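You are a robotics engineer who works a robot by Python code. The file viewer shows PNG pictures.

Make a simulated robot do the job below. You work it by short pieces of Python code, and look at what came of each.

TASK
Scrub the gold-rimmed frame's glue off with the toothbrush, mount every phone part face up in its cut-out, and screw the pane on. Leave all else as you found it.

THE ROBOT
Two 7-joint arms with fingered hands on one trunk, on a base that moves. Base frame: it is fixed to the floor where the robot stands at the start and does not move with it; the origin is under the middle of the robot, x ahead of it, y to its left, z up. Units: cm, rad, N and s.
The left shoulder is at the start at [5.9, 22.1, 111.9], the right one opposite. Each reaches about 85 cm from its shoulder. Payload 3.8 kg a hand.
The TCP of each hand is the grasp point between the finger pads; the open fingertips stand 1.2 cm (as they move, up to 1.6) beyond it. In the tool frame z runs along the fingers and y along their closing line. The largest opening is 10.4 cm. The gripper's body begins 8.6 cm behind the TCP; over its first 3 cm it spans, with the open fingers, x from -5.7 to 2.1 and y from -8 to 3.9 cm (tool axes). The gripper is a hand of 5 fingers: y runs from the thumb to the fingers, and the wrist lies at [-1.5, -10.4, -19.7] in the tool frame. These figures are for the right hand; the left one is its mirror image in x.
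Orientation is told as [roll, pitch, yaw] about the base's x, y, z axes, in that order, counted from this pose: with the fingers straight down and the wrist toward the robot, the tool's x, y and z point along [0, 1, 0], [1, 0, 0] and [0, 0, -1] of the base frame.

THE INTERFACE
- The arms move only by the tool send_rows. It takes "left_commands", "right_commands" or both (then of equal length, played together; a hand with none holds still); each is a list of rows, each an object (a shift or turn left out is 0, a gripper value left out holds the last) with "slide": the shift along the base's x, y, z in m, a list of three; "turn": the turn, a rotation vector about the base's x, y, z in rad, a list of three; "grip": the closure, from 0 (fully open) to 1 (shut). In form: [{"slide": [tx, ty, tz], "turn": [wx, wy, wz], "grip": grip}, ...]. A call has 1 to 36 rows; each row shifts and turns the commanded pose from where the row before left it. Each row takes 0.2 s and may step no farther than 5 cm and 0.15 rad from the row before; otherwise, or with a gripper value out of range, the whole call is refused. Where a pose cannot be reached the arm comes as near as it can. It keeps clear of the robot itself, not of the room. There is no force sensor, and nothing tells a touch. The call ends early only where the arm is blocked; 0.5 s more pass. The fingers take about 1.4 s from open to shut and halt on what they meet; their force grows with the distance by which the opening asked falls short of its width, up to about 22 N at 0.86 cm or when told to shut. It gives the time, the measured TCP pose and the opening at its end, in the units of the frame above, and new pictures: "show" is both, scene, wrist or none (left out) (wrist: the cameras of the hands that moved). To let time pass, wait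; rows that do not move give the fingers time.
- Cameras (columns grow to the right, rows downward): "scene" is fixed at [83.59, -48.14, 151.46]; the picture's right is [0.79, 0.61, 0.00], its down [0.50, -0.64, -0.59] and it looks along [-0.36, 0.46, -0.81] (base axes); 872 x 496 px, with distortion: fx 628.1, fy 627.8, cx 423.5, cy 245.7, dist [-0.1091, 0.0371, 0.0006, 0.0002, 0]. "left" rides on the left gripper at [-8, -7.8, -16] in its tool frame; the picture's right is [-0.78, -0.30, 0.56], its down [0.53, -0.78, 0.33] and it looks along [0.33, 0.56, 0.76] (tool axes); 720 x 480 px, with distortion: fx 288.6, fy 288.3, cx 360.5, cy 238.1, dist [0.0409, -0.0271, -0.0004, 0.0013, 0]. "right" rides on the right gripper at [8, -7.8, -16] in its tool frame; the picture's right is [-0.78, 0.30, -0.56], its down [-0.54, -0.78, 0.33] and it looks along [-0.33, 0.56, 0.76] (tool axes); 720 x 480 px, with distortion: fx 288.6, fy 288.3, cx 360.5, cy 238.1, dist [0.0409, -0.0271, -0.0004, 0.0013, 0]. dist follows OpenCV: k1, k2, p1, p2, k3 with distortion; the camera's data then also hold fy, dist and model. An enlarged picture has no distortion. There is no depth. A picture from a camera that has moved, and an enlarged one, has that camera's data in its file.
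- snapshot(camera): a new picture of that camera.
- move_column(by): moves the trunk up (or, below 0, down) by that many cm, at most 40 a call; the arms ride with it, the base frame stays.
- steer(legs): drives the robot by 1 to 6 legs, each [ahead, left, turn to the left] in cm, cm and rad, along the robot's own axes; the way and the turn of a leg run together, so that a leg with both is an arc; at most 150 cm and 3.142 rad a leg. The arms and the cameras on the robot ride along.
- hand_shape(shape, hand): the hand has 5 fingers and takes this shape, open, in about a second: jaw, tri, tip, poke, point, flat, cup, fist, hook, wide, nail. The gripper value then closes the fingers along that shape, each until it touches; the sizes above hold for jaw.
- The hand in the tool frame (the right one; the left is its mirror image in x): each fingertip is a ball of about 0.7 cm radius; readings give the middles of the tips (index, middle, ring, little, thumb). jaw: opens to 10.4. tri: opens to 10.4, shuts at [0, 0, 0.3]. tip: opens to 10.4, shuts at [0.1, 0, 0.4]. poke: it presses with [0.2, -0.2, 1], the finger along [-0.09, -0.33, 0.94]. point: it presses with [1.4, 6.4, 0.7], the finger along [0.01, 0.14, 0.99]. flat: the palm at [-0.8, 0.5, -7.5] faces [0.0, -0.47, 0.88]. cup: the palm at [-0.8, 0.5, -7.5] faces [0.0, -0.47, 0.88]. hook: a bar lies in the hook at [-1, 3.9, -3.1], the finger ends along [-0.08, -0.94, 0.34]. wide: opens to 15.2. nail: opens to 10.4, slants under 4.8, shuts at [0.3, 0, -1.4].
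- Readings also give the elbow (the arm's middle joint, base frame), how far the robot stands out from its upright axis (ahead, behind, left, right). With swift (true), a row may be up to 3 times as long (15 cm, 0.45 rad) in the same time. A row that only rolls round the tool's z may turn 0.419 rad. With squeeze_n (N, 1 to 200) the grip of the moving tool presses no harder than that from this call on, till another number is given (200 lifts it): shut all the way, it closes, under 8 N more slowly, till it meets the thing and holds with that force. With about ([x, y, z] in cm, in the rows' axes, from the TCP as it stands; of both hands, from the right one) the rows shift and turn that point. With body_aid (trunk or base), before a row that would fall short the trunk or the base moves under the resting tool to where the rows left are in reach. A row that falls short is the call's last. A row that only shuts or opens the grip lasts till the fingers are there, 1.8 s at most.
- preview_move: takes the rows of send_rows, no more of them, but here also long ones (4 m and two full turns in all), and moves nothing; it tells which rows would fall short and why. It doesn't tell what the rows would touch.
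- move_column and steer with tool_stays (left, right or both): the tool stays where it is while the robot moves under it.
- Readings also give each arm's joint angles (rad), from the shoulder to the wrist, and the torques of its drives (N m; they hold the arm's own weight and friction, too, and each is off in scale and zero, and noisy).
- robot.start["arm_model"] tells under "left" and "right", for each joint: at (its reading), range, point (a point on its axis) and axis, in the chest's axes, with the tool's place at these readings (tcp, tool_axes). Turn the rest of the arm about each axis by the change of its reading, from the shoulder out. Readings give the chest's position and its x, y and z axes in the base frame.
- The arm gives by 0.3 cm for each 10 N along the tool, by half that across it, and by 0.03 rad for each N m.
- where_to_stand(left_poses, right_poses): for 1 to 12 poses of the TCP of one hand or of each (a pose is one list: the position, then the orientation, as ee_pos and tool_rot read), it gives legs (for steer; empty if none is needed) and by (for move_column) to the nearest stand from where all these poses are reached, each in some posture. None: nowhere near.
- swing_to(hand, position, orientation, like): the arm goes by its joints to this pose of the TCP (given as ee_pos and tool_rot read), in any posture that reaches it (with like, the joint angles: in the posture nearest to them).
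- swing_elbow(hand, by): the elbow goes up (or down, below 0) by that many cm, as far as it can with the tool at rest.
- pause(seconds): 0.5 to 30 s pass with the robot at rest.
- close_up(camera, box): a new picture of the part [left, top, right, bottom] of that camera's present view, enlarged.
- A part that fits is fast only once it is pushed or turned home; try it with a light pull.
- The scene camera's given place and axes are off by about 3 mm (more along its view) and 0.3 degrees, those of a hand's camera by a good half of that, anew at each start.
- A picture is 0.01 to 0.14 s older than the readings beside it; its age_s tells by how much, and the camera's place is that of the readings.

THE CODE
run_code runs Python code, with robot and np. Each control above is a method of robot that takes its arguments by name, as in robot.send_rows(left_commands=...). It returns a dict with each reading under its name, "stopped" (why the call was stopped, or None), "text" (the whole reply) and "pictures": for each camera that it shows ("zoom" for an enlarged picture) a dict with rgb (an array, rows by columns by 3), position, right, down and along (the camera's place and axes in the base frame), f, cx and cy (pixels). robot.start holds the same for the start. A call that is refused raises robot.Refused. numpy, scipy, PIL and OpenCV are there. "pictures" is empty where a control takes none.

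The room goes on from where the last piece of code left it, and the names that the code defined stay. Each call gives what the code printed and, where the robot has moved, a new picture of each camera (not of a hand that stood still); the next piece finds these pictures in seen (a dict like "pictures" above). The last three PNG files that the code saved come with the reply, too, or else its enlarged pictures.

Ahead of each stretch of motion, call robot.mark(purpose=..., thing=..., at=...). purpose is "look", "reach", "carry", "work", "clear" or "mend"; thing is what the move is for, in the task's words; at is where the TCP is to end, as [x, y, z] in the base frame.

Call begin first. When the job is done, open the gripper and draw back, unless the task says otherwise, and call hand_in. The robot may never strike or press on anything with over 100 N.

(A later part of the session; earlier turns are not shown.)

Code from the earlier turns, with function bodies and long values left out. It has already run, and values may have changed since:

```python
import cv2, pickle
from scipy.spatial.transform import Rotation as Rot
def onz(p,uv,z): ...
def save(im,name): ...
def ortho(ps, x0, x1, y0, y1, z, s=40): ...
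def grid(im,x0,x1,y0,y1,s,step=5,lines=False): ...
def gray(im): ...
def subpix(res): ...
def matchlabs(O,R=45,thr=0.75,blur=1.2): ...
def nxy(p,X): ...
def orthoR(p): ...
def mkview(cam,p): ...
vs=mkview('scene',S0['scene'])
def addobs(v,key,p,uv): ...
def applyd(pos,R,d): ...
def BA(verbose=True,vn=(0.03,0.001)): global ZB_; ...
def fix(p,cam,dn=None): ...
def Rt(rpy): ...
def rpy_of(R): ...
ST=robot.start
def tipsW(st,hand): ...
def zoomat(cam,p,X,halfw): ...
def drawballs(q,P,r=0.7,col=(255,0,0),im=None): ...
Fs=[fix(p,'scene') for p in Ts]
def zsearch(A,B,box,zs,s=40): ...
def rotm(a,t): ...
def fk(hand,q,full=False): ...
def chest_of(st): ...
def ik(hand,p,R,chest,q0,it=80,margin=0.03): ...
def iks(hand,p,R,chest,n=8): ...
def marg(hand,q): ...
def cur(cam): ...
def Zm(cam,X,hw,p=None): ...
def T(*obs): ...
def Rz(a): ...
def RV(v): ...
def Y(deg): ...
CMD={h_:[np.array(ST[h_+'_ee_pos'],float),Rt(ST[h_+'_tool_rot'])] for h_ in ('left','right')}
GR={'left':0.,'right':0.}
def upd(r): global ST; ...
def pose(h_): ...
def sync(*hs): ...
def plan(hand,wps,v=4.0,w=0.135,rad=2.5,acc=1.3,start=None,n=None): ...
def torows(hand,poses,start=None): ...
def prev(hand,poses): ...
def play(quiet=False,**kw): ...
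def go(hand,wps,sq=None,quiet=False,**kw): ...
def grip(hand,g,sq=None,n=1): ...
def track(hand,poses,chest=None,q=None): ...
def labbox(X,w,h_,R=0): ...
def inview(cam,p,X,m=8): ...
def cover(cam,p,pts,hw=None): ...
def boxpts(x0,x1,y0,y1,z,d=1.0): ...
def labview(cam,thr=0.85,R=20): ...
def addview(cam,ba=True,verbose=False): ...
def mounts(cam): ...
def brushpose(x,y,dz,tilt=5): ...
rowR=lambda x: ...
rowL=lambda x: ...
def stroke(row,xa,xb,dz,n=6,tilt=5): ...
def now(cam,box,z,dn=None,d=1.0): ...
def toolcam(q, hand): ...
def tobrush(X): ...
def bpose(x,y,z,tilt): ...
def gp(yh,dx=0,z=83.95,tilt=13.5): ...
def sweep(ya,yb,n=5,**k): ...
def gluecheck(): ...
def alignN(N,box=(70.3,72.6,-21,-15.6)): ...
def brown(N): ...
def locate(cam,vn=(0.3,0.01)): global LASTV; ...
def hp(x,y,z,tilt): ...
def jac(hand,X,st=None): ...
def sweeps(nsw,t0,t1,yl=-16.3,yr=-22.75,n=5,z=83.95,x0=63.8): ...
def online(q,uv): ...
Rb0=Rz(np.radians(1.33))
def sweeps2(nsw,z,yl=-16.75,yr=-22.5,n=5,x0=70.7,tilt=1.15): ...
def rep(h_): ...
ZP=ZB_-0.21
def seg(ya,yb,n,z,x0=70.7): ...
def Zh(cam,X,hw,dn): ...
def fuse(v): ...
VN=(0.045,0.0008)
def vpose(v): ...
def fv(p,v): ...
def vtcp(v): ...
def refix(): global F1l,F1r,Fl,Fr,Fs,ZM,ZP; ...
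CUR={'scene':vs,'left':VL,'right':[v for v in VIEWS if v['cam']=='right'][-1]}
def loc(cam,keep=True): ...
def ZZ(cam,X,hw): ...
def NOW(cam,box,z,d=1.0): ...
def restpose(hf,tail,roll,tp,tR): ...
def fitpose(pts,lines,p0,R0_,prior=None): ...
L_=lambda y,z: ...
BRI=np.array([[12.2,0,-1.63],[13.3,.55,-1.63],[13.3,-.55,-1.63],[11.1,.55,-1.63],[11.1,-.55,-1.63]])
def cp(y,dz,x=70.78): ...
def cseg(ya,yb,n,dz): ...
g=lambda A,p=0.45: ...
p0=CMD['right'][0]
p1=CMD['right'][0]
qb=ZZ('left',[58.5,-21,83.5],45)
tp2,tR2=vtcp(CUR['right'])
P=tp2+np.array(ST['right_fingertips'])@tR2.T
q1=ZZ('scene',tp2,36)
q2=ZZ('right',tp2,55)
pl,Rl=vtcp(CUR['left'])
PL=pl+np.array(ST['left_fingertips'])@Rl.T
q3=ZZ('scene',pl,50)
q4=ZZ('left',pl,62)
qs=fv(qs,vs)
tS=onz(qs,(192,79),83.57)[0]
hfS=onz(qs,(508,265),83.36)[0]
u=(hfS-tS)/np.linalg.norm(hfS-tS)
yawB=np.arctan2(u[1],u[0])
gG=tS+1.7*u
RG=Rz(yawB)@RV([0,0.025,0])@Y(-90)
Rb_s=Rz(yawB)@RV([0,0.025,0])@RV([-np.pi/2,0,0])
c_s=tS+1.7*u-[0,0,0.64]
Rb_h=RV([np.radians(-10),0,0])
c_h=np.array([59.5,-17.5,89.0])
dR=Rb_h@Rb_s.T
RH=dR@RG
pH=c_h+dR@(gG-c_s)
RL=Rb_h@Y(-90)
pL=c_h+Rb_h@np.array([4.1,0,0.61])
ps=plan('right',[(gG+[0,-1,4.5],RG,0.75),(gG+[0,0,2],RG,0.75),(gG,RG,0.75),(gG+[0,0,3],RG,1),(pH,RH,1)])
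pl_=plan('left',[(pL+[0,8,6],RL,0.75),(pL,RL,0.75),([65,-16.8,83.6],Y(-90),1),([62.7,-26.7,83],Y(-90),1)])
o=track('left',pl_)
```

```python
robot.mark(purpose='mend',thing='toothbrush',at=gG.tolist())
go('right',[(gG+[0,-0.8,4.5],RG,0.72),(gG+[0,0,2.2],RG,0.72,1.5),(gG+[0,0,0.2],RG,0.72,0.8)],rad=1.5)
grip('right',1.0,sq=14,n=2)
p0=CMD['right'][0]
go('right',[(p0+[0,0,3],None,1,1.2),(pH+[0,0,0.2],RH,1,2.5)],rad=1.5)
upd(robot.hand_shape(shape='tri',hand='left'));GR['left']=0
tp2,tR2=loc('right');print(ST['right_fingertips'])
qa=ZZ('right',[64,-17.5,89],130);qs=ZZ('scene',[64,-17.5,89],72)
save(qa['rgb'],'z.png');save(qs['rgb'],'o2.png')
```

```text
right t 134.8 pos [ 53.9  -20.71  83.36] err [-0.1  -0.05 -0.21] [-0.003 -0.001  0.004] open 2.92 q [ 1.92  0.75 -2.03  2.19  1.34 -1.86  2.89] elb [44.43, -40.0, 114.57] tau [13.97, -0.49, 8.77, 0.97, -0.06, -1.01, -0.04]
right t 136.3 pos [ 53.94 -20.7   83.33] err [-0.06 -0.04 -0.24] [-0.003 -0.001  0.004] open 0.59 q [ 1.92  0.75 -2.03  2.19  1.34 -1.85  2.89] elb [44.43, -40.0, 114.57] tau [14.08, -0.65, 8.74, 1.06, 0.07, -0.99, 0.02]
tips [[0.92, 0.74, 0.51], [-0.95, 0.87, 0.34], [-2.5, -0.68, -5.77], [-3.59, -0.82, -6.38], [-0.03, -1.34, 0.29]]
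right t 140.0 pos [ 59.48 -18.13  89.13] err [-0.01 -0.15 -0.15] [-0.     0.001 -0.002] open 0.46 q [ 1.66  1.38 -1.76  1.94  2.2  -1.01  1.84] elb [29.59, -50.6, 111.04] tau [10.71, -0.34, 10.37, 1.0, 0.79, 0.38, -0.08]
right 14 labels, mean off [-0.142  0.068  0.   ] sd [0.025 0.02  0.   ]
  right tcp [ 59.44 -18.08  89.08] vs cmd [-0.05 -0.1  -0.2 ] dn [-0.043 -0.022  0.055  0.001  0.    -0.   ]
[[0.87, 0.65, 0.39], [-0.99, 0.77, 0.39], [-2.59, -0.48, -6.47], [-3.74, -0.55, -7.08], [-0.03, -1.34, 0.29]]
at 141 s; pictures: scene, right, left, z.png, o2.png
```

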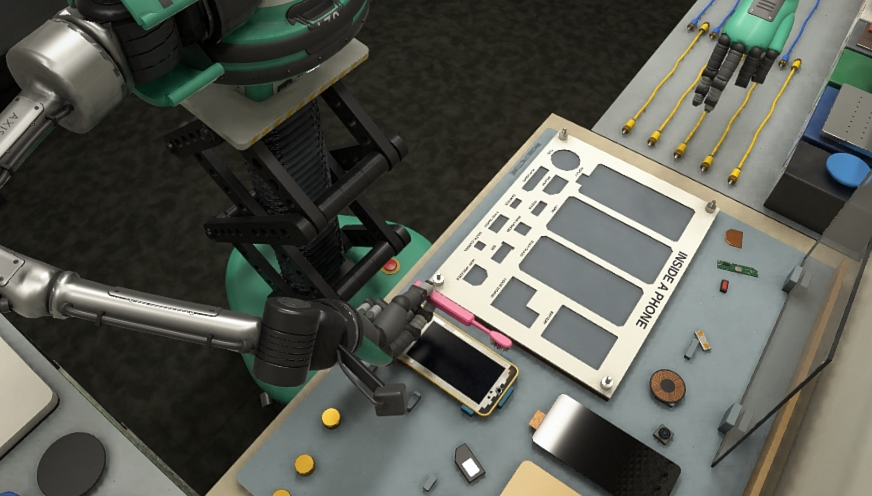

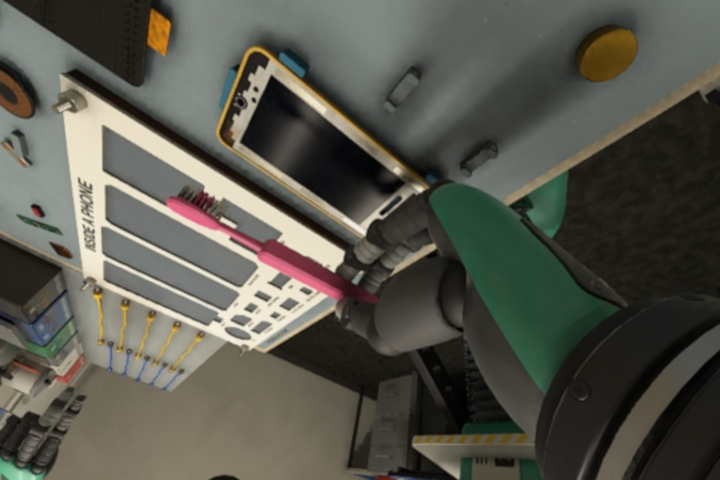

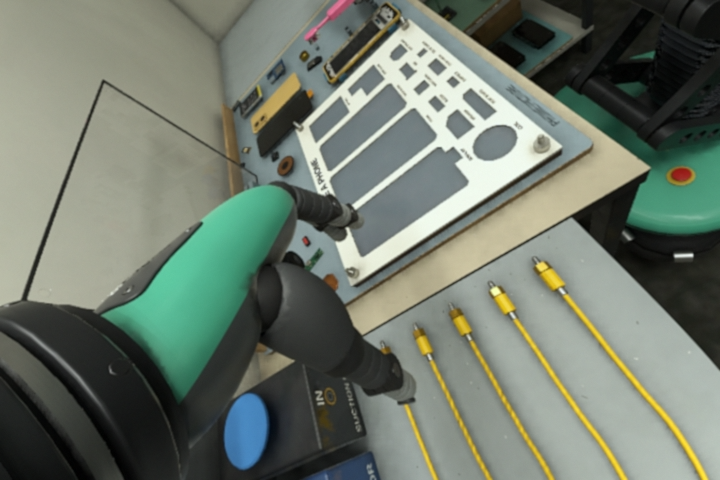

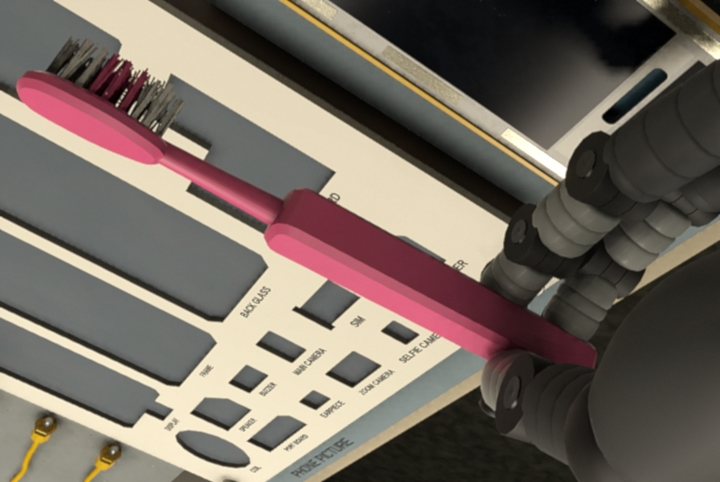

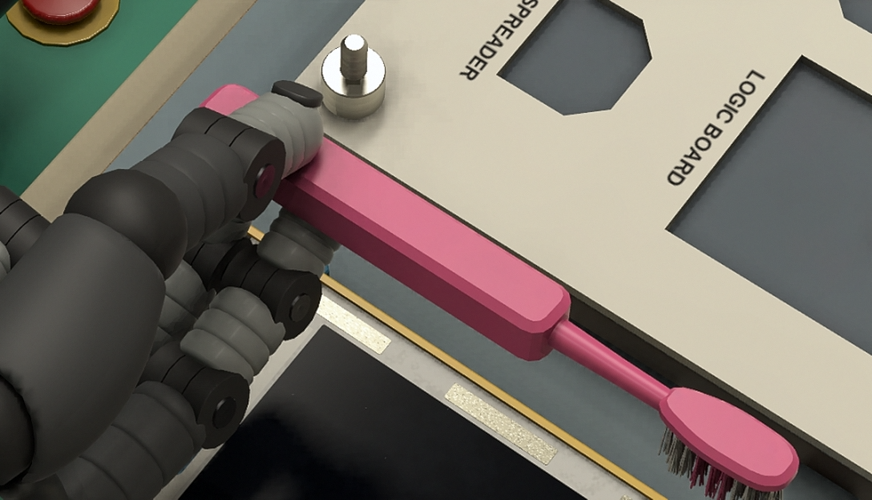

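```python
bp,bR,r_=fitpose([(qa,(268,236),(8.1,0,0)),(qs,(554,307),(8.1,0,0)),(qa,(22,92),(13.28,0,-.3)),(qs,(786,469),(13.28,0,-.3)),(qs,(672,399),(10.75,0,-.3)),(qs,(211,94),(0,0,0))],
 [(qa,(305,189))+L_(-.64,-1.06),(qa,(490,289))+L_(-.64,-1.06),(qa,(295,225))+L_(-.64,-.16),(qa,(490,332))+L_(-.64,-.16),(qs,(300,215))+L_(-.64,-1.06),(qs,(520,357))+L_(-.64,-1.06),(qs,(310,190))+L_(-.64,-.16),(qs,(525,328))+L_(-.64,-.16)],np.array([57.8,-17.5,89.6]),Rb_h)
print(bp.round(2),np.degrees(Rot.from_matrix(bR).as_euler('xyz')).round(1),r_.round(2))
RL=bR@Y(-90);pL=bp+bR@np.array([5.9,0,-0.02]);print(pL)
robot.mark(purpose='mend',thing='toothbrush',at=pL.tolist())
up=bR@np.array([0,0,1.])
pl_=plan('left',[(pL+up*5.5+[0.5,3,0],RL,0.72),(pL+up*2.2,RL,0.72,1.5)]);print(len(pl_),prev('left',pl_+[(pL,RL,.72)]))
play(left=pl_)
tl2,tlR=loc('left');print(ST['left_fingertips'])
qb=ZZ('left',[63.5,-17.5,89.3],110);save(qb['rgb'],'z.png')
```

```text
[ 57.66 -17.46  89.86] [-5.9 -2.4  0.1] [ 0.04  0.03  0.02  0.06  0.02 -0.02  0.02 -0.02 -0.01 -0.09  0.08  0.
 -0.02  0.06  0.03 -0.01 -0.02 -0.02 -0.05 -0.05]
[ 63.55553382 -17.45089509  90.08929592]
18 every row is in reach
left t 145.0 pos [ 63.29 -17.11  92.35] err [-0.17  0.12  0.07] [ 0.006 -0.001  0.   ] open 2.82 q [ 1.2   0.04 -0.92  1.46  1.19 -1.35 -0.48] elb [47.39, 21.09, 98.42] tau [14.41, -2.72, 6.39, 3.61, 0.35, 0.91, -0.17]
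left 2 labels, mean off [0.216 0.137 0.   ] sd [0.002 0.004 0.   ]
  left tcp [ 63.27 -17.07  92.32] vs cmd [-0.19  0.15  0.04] dn [ 0.077 -0.085  0.001  0.     0.    -0.001]
[[-0.92, 2.08, 0.45], [0.89, 2.2, 0.34], [2.52, -0.7, -5.5], [3.62, -0.86, -6.22], [0.01, -2.17, 0.25]]
at 145 s; pictures: scene, left, z.png
```

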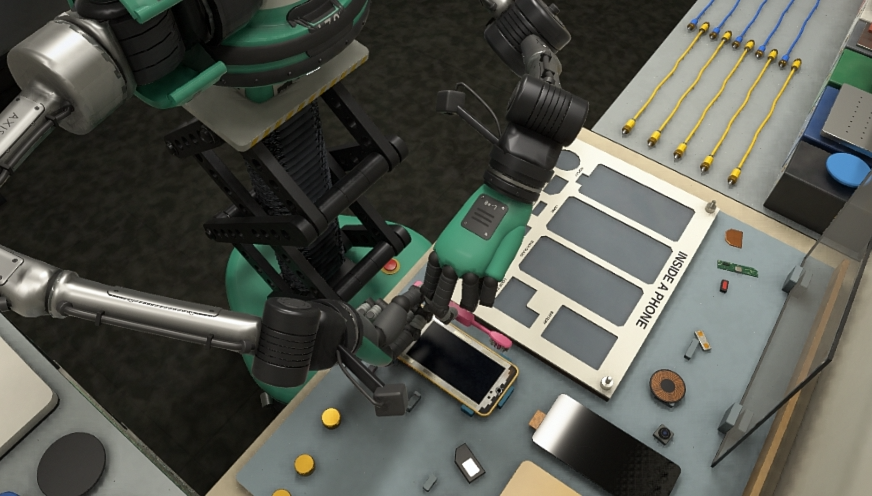

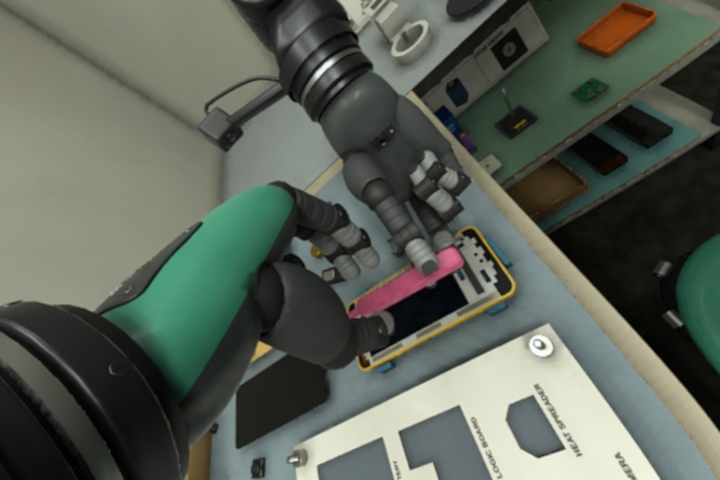

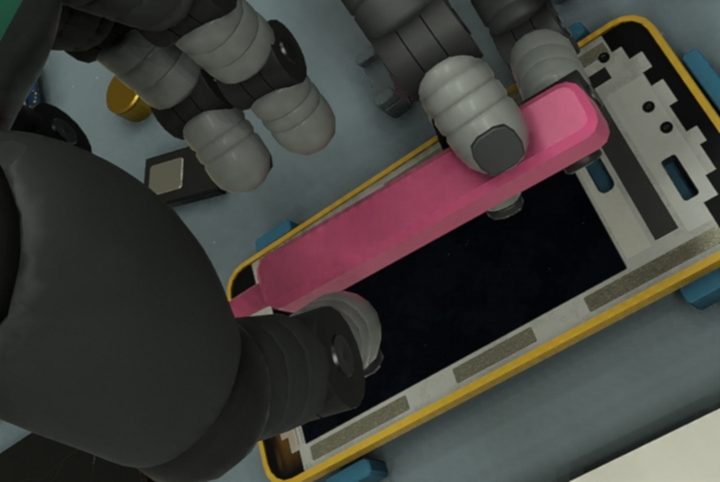

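```python
go('left',[(pL+[0.17,-0.13,-0.05],RL,0.72,1.0)])
grip('left',1.0,n=2)
grip('right',0.75,sq=200)
robot.mark(purpose='clear',thing='toothbrush',at=[64,-42,92])
p0,Q0=CMD['right']
ax=Q0@np.array([0,.6,.8]);Qm=RV(ax*np.radians(88))@Q0
Qm2=RV(-ax*np.radians(88))@Q0
for Q in (Qm,Qm2):
    ps=plan('right',[(p0+Q0@np.array([0,0,-4.]),None,0.75,2),([60,-33,92],Q,0.5),([64,-42,92],Y(91.3),0.2)])
    o=track('right',ps);print(len(ps),max(e for _,e in o).round(4),o[-1][0].round(2))
    if max(e for _,e in o)<0.002 and o[-1][0][6]<0: psR=ps
print(prev('right',psR))
play(right=psR)
tl2,tlR=loc('left');print(ST['left_fingertips'])
qb=ZZ('left',[61,-17.5,89.8],90);qs=ZZ('scene',[64,-17.5,89.5],72);save(qb['rgb'],'z.png');save(qs['rgb'],'z2.png')
```

```text
left t 146.1 pos [ 63.79 -17.51  90.26] err [0.06 0.07 0.22] [ 0.004  0.001 -0.001] open 2.82 q [ 1.17  0.03 -0.94  1.42  1.17 -1.31 -0.51] elb [47.04, 20.39, 97.86] tau [14.24, -2.12, 6.42, 4.37, 0.45, 0.83, -0.12]
left t 147.6 pos [ 63.73 -17.62  90.11] err [ 0.   -0.04  0.07] [ 0.005  0.001 -0.001] open 0.85 q [ 1.17  0.03 -0.94  1.42  1.17 -1.31 -0.51] elb [47.18, 20.3, 97.63] tau [14.55, -2.59, 6.51, 4.3, 0.53, 0.94, -0.16]
tips [[-0.83, 1.07, 0.37], [0.9, 1.17, 0.29], [2.5, -0.68, -5.83], [3.57, -0.78, -6.46], [-0.02, -1.07, 0.31]]
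right t 149.1 pos [ 59.48 -18.14  89.13] err [-0.01 -0.16 -0.15] [-0.002  0.001 -0.002] open 2.68 q [ 1.78  1.38 -1.88  1.95  2.22 -1.    1.83] elb [29.68, -50.48, 111.46] tau [10.86, -0.72, 10.69, 1.28, 0.71, 0.33, 0.01]
tips [[0.88, 1.97, 0.4], [-0.82, 1.99, 0.41], [-2.57, -0.69, -5.75], [-3.73, -0.63, -6.48], [0.02, -2.08, 0.25]]
28 1.2393 [-1.12  2.27  0.36  0.06  2.83 -1.98  2.97]
28 0.0001 [ 1.75  1.27 -1.59  1.26  2.22 -1.58 -1.6 ]
every row is in reach
right t 155.0 pos [ 64.   -42.02  91.78] err [ 0.   -0.02 -0.22] [ 0.008  0.003 -0.   ] open 8.27 q [ 1.75  1.26 -1.58  1.25  2.23 -1.59 -1.61] elb [33.18, -48.93, 111.82] tau [12.88, -0.45, 10.81, 0.89, 0.89, -0.1, -0.03]
left 1 labels, mean off [0.137 0.043 0.   ] sd [0. 0. 0.]
  left tcp [ 63.81 -17.6   90.14] vs cmd [ 0.08 -0.02  0.1 ] dn [0. 0. 0. 0. 0. 0.]
[[-0.83, 1.07, 0.37], [0.82, 1.07, 0.26], [2.48, -0.48, -6.57], [3.72, -0.59, -7.06], [-0.14, -1.06, 0.28]]
at 155 s; pictures: scene, right, left, z.png, z2.png
```

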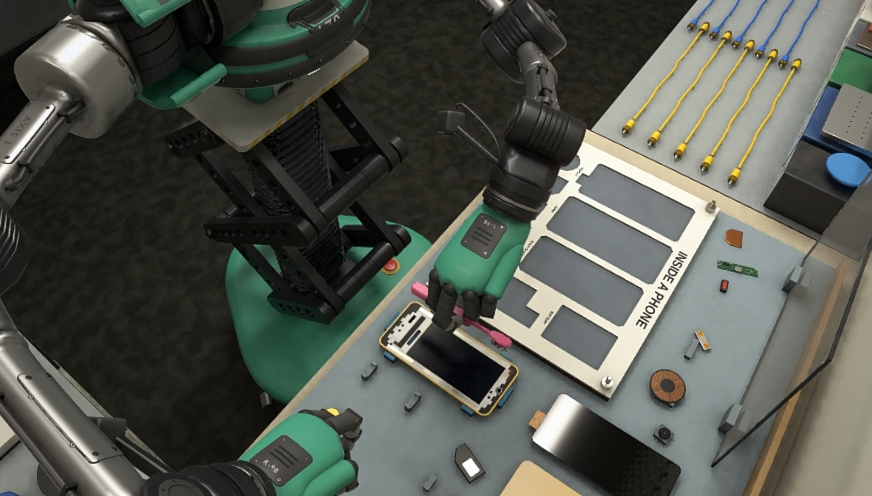

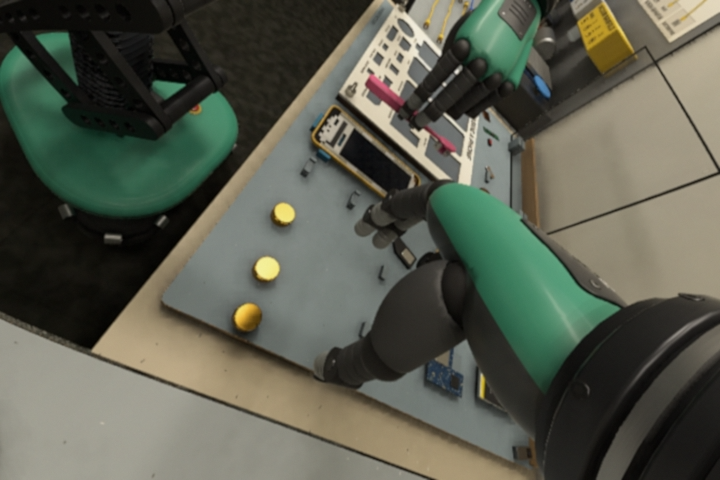

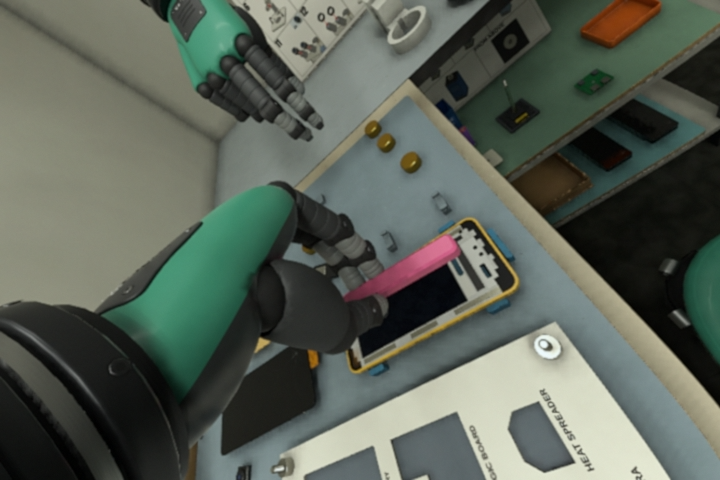

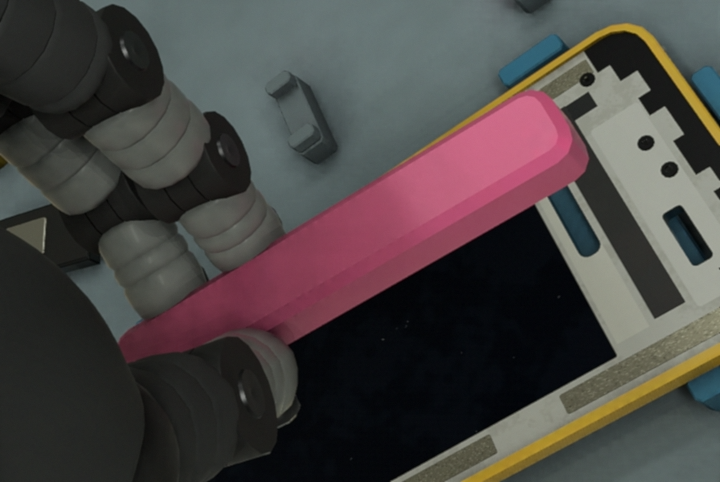

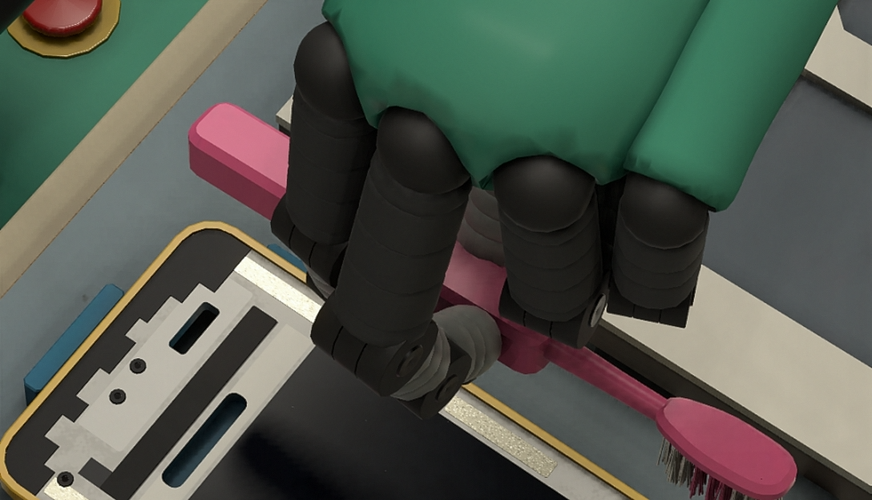

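```python
tp2,tR2=loc('right')
qr=ZZ('right',[64.5,-17.5,89.5],62);save(qr['rgb'],'z.png')
NS=NOW('scene',(55,73,-24,-15.3),ZP);print('frame shift',alignN(NS))
save(np.vstack([grid(ortho(F_,69,73,-24.3,-15,ZP,110),69,73,-24.3,-15,110,1) for F_ in (Fs,NS)]),'o2.png')
```

```text
right 15 labels, mean off [-0.006 -0.066  0.   ] sd [0.027 0.039 0.   ]
  right tcp [ 64.02 -42.04  91.77] vs cmd [ 0.02 -0.04 -0.23] dn [-0.01   0.048 -0.013  0.001  0.    -0.   ]
frame shift [0.01205559 0.00421502]
at 155 s; pictures: z.png, o2.png
```

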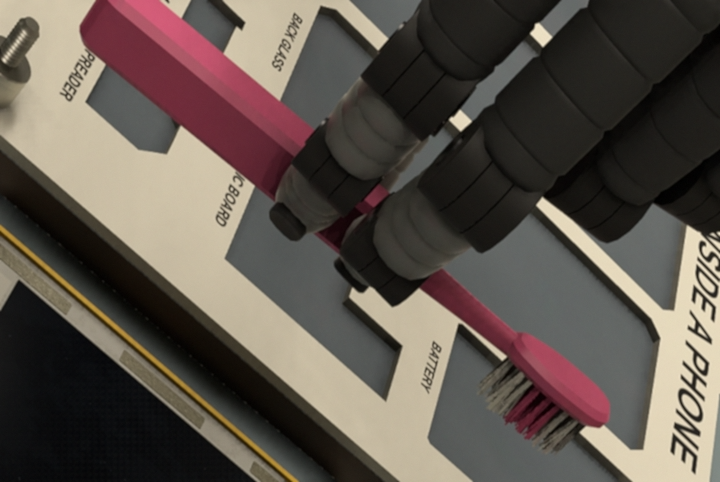

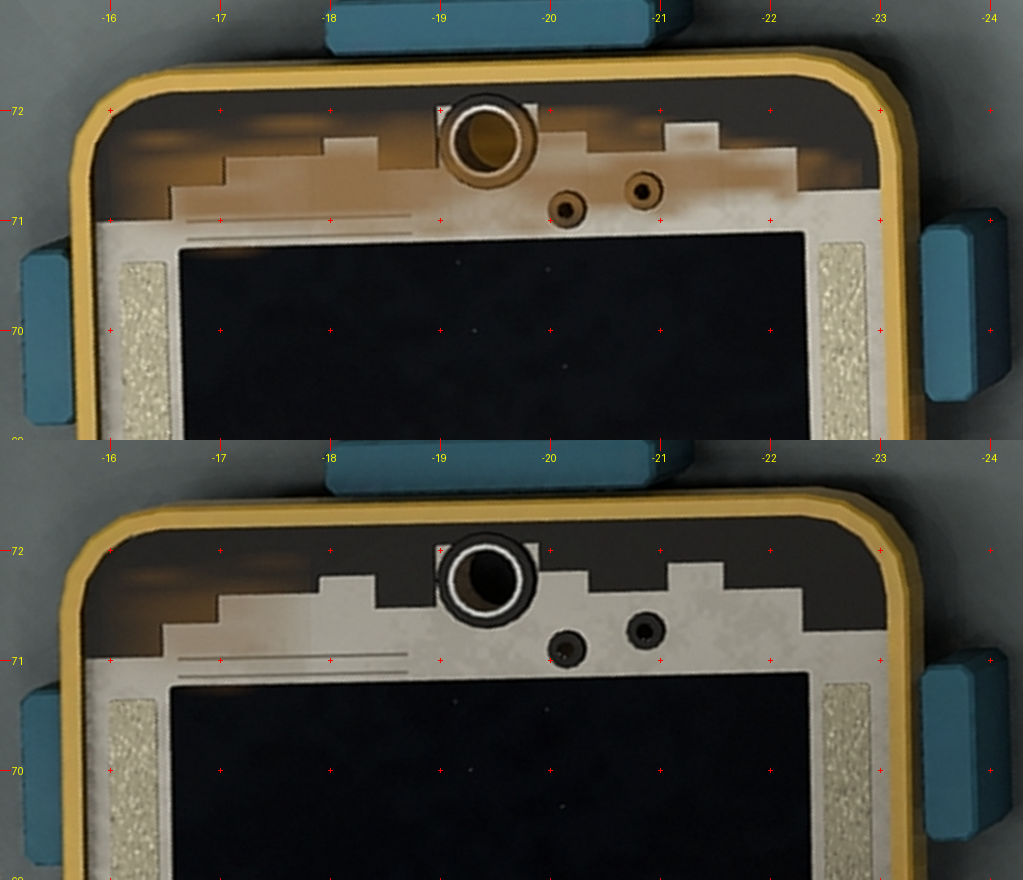

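```python
NL=NOW('left',(55,73,-24,-15.3),ZP);NR=NOW('right',(55,73,-24,-15.3),ZP)
def patchloc(F,X,z,h=0.55,R=0.9,s=60,ref=None):
    hp=lambda G:cv2.GaussianBlur(G,(0,0),1.2)-cv2.GaussianBlur(G,(0,0),10)
    A=gray(ortho(ref or Fs,X[0]-h,X[0]+h,X[1]-h,X[1]+h,z,s));b_=(X[0]-h-R,X[0]+h+R,X[1]-h-R,X[1]+h+R);B=gray(ortho(F,*b_,z,s))
    x,y,m=subpix(cv2.matchTemplate(B,A,cv2.TM_CCOEFF_NORMED));return np.array([X[0]-(y-R*s)/s,X[1]-(x-R*s)/s,z]),m
def patch3d(Fsets,X,z,**k):
    A=np.zeros((3,3));b_=np.zeros(3);L=[]
    for F in Fsets:
        P,m=patchloc(F,X,z,**k)
        if m>0.7:
            dd=P-F[0]['position'];dd/=np.linalg.norm(dd);M=np.eye(3)-np.outer(dd,dd);A+=M;b_+=M@P;L.append((M,P,m))
    if len(L)<2: return None
    Xs=np.linalg.solve(A,b_);return Xs.round(2),[(round(float(np.linalg.norm(M@(Xs-P))),2),round(m,2)) for M,P,m in L]
for X in ((70.7,-16.7),(70.85,-22.25),(59.85,-16.95),(60.0,-22.5),(57.0,-19.6)):
    print(X,patch3d([NS,NL,NR],X,ZP))
save(np.hstack([grid(ortho(F_,55,74,-25,-14.5,ZP,45),55,74,-25,-14.5,45,1) for F_ in (NS,NL,NR)]),'o2.png')
```

```text
(70.7, -16.7) (array([ 70.78, -16.71,  82.33]), [(0.02, 0.98), (0.04, 0.9), (0.02, 0.9)])
(70.85, -22.25) None
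(59.85, -16.95) (array([ 60.2 , -16.89,  82.4 ]), [(0.28, 0.73), (0.28, 0.79)])
(60.0, -22.5) (array([ 60.01, -22.4 ,  82.16]), [(0.02, 1.0), (0.02, 0.75)])
(57.0, -19.6) (array([ 57.05, -19.43,  82.21]), [(0.03, 0.99), (0.05, 0.98), (0.03, 0.96)])
at 155 s; pictures: o2.png
```

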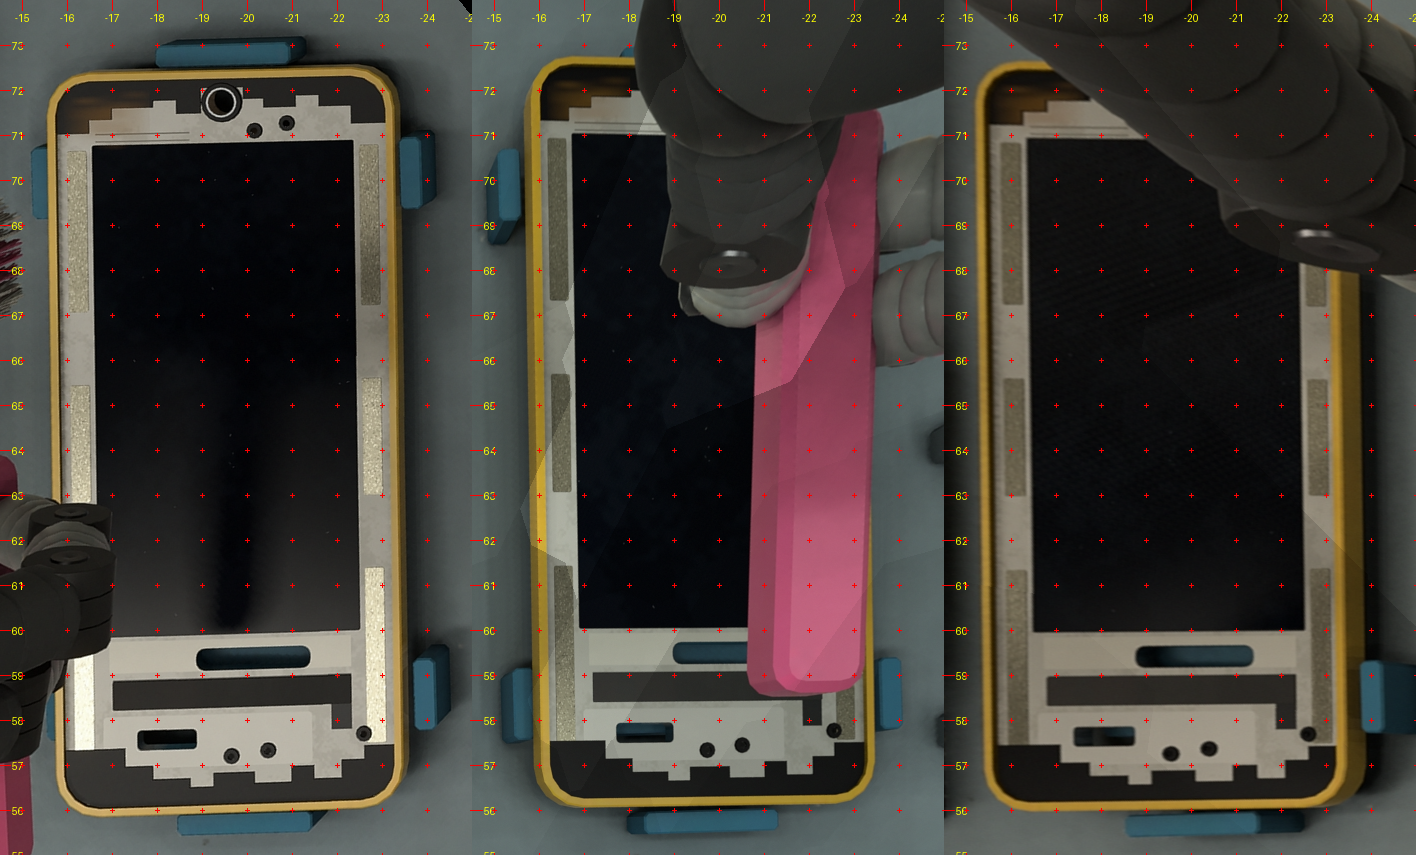

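```python
bp,bR,r_=fitpose([(qb,(548,118),(0,0,0)),(qs,(206,117),(0,0,0)),(qs,(783,478),(13.28,0,-.3)),(qs,(672,409),(10.75,0,-.3)),(qr,(607,410),(13.28,0,-.3)),(qr,(524,338),(10.75,0,-.3))],
 [(qr,(90,52))+L_(-.64,-1.06),(qr,(265,193))+L_(-.64,-1.06),(qr,(115,12))+L_(-.64,-.16),(qr,(290,152))+L_(-.64,-.16),(qb,(580,178))+L_(.64,-1.06),(qb,(300,341))+L_(.64,-1.06),(qb,(565,158))+L_(.64,-.16)],bp,bR)
print(bp.round(2),np.degrees(Rot.from_matrix(bR).as_euler('xyz')).round(1),r_.round(2))
tl2,tlR=vtcp(CUR['left'])
BinT=(tlR.T@(bp-tl2),tlR.T@bR);print('TCP in brush',(bR.T@(tl2-bp)).round(2))
def lb(x,y,dz,yaw=3.5,pitch=-2.0):
    Rb=Rz(np.radians(yaw))@RV([0,np.radians(pitch),0]);tail=np.array([x,y,ZP+0.04+dz])-Rb@BRI[0]
    Q=Rb@BinT[1].T;return (tail-Q@BinT[0]+[0.0,-0.03,-0.08],Q,1.)
robot.mark(purpose='work',thing="frame's glue",at=lb(70.85,-18.5,0)[0].tolist())
go('left',[lb(70.8,-18.6,2.0)+(2,),lb(70.8,-18.6,0.55)+(0.7,)],rad=0.5)
go('left',[lb(70.8,-18.6,-0.15)+(0.3,)])
qs=ZZ('scene',[66,-18.5,82.5],72);save(qs['rgb'],'z2.png');qr=ZZ('right',[64.5,-18.5,82.5],62);save(qr['rgb'],'z.png')
```

```text
[ 57.67 -17.64  89.67] [-5.2 -4.2  0.5] [ 0.02 -0.04  0.07  0.02  0.06 -0.   -0.05 -0.04  0.04  0.   -0.06 -0.
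  0.03  0.    0.01 -0.06  0.01 -0.05  0.01]
TCP in brush [ 6.15 -0.02  0.03]
left t 156.7 pos [ 64.66 -18.99  84.06] err [-0.05  0.03  0.02] [ 0.    -0.004 -0.002] open 0.75 q [ 1.21 -0.03 -1.08  1.23  1.17 -1.21 -0.49] elb [47.39, 18.79, 98.11] tau [14.8, -2.54, 6.67, 4.34, 0.42, 0.71, -0.13]
left t 157.5 pos [ 64.57 -19.13  83.55] err [-0.14 -0.11  0.21] [-0.    -0.006 -0.002] open 0.8 q [ 1.2  -0.03 -1.09  1.23  1.17 -1.2  -0.5 ] elb [47.35, 18.54, 98.22] tau [12.97, -2.46, 5.15, 2.89, 0.19, 0.39, -0.21]
at 158 s; pictures: scene, left, z2.png, z.png
```

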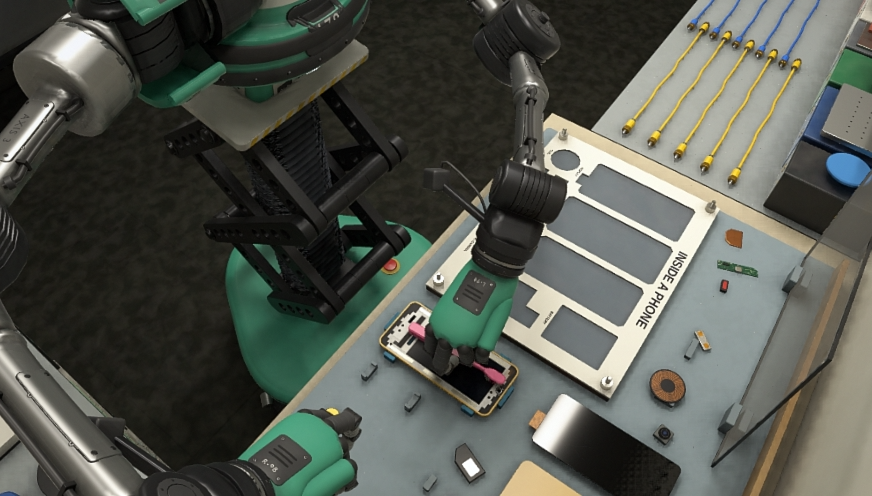

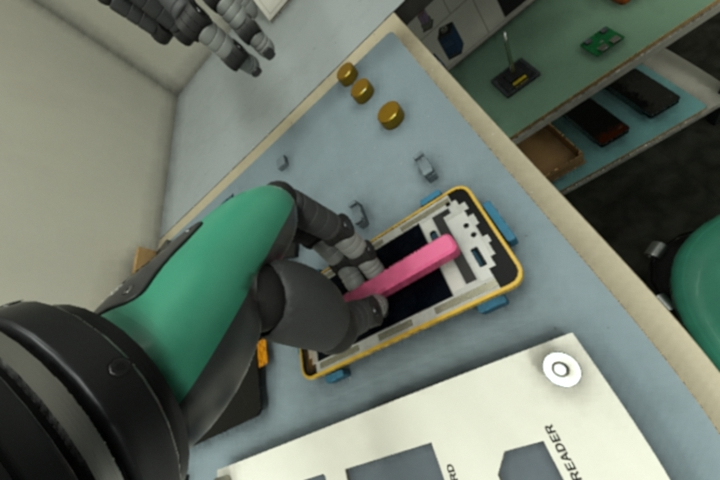

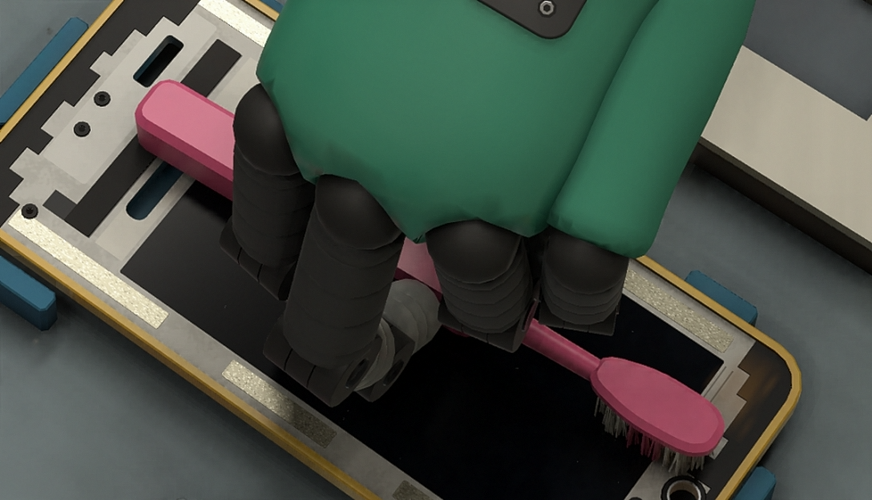

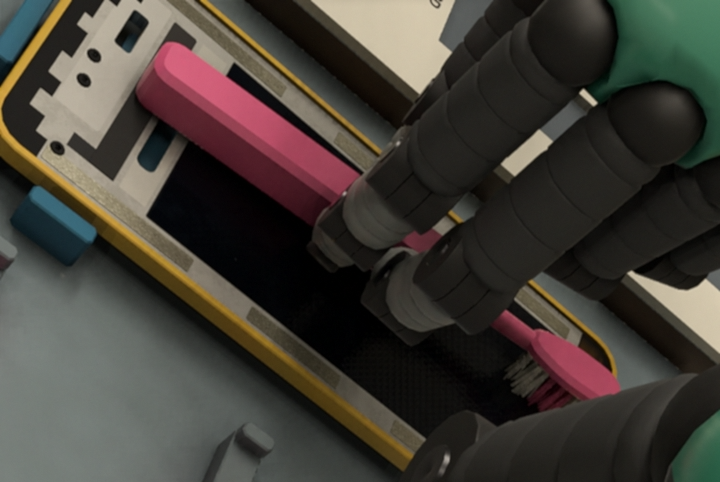

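```python
def lseg(ya,yb,n,dz,x=70.85): return [lb(x-(y+16.5)*0.02,y,dz) for y in ya+(yb-ya)*(1-np.cos(np.pi*np.arange(1,n+1)/n))/2]
ps=lseg(-18.6,-16.4,4,-0.27)
for k in range(3): ps+=lseg(-16.4,-18.5,4,-0.27)+lseg(-18.5,-16.4,4,-0.27)
ps+=lseg(-16.4,-19.3,4,-0.27)
play(left=ps);print(ST['left_fingertips'])
NS=NOW('scene',(55,73,-24,-15.3),ZP)
save(np.vstack([grid(ortho(F_,69,73,-24.3,-15,ZP,110),69,73,-24.3,-15,110,1) for F_ in (NS,)]),'o2.png')
qr=ZZ('right',[64.5,-18.5,82.5],62);save(qr['rgb'],'z.png')
```

```text
left t 164.3 pos [ 64.55 -19.68  83.55] err [-0.27  0.04  0.33] [ 0.    -0.004 -0.002] open 0.86 q [ 1.23 -0.04 -1.13  1.21  1.21 -1.17 -0.49] elb [47.92, 18.42, 98.88] tau [13.61, -2.61, 5.39, 2.79, 0.19, 0.68, -0.22]
[[-0.97, 1.14, 0.34], [1.0, 1.12, 0.34], [2.48, -0.48, -6.57], [3.72, -0.59, -7.06], [-0.14, -1.06, 0.28]]
at 164 s; pictures: scene, left, o2.png, z.png
```

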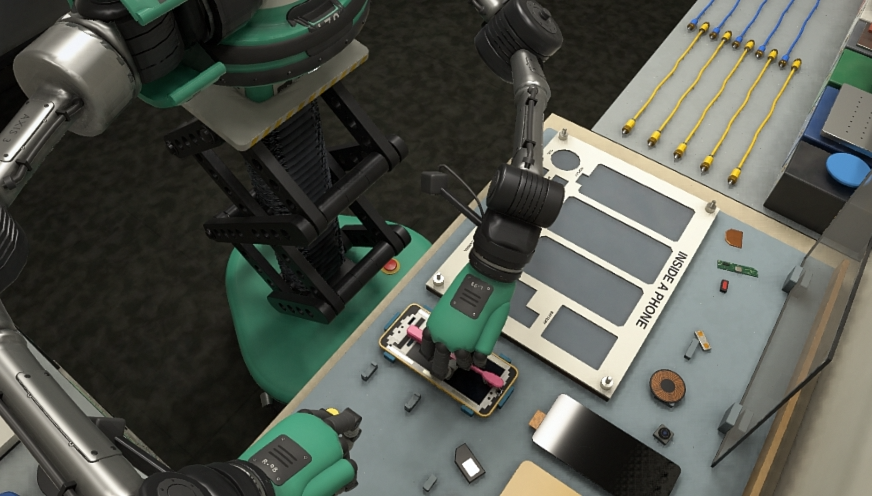

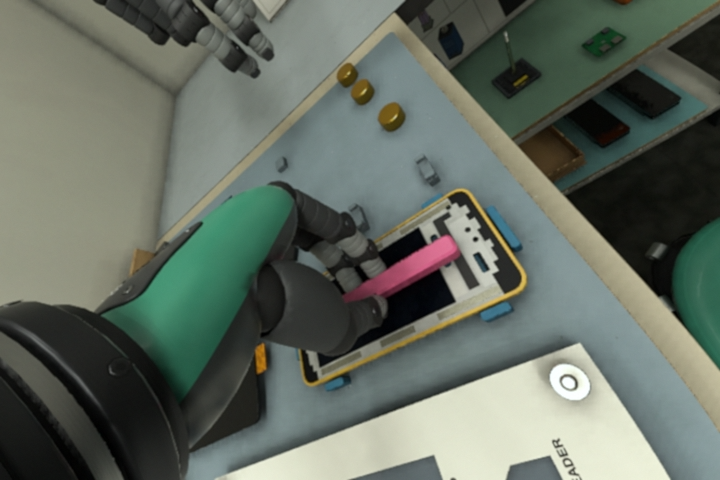

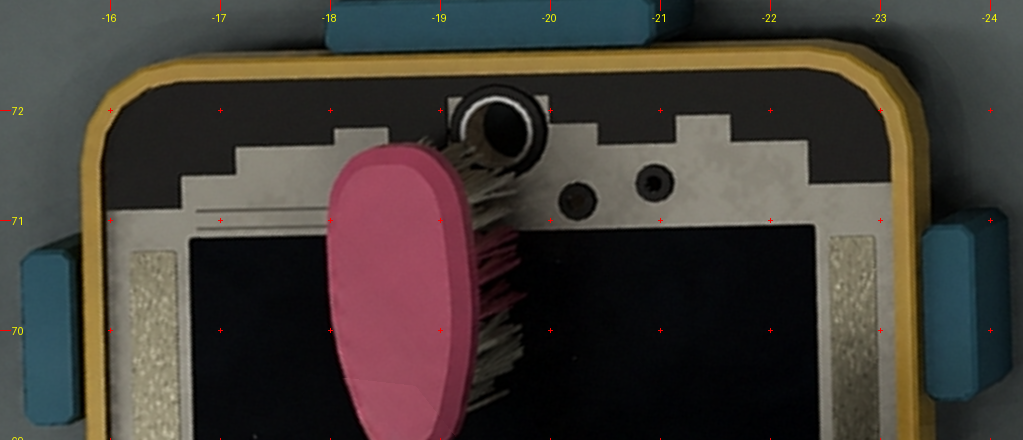

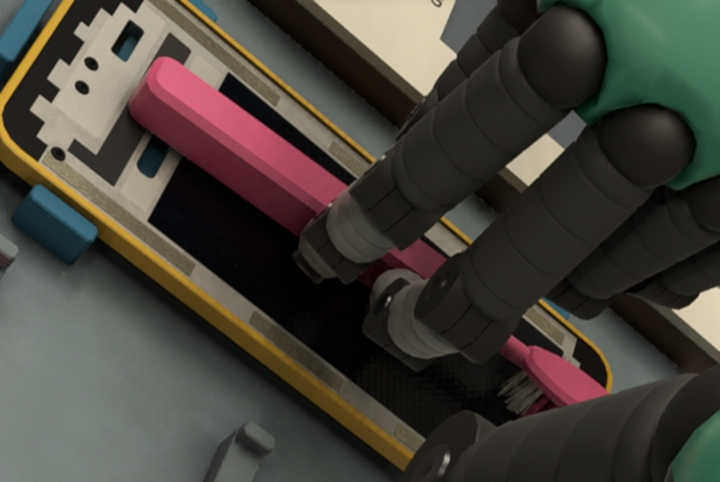

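```python
tail0=np.array([56.36,-26.80,ZB_+0.65])
def lrest(dz): 
    Q=Rb0@BinT[1].T;return (tail0+[0,0,dz]-Q@BinT[0]+[0.05,-0.03,-0.08],Q,1.)
robot.mark(purpose='carry',thing='toothbrush',at=lrest(0)[0].tolist())
p0=CMD['left'][0]
ps=plan('left',[(p0+[0,0,1.6],None,1,1.2),lrest(2.0)+(2,),lrest(0.9)+(0.8,)],rad=1);print(prev('left',ps))
play(left=ps)
NS=NOW('scene',(55,73,-24,-15.3),ZP);dd=alignN(NS);print(dd)
A=ortho(NS,70.3,72.6,-23.3,-15.7,ZP,130).astype(float)
ch=(A[...,0]-A[...,2])/(A[...,0]+8)
save(np.vstack([255*(A/255)**0.6,np.repeat(np.clip(ch*700,0,255)[...,None],3,2)]),'o2.png')
qs=ZZ('scene',[63,-26.6,83.5],72);save(qs['rgb'],'z2.png');qr=ZZ('right',[63,-26.6,83.5],85);save(qr['rgb'],'z.png')
```

```text
every row is in reach
left t 166.1 pos [ 62.5  -26.68  83.9 ] err [-0.06  0.02  0.11] [ 0.001  0.    -0.001] open 0.86 q [ 1.45 -0.22 -1.41  0.95  1.52 -1.   -0.49] elb [48.66, 12.78, 104.3] tau [14.62, -2.49, 7.23, 1.77, 0.4, 0.79, -0.19]
[ 0.07935734 -0.09073413]
at 166 s; pictures: scene, left, o2.png, z2.png, z.png
```

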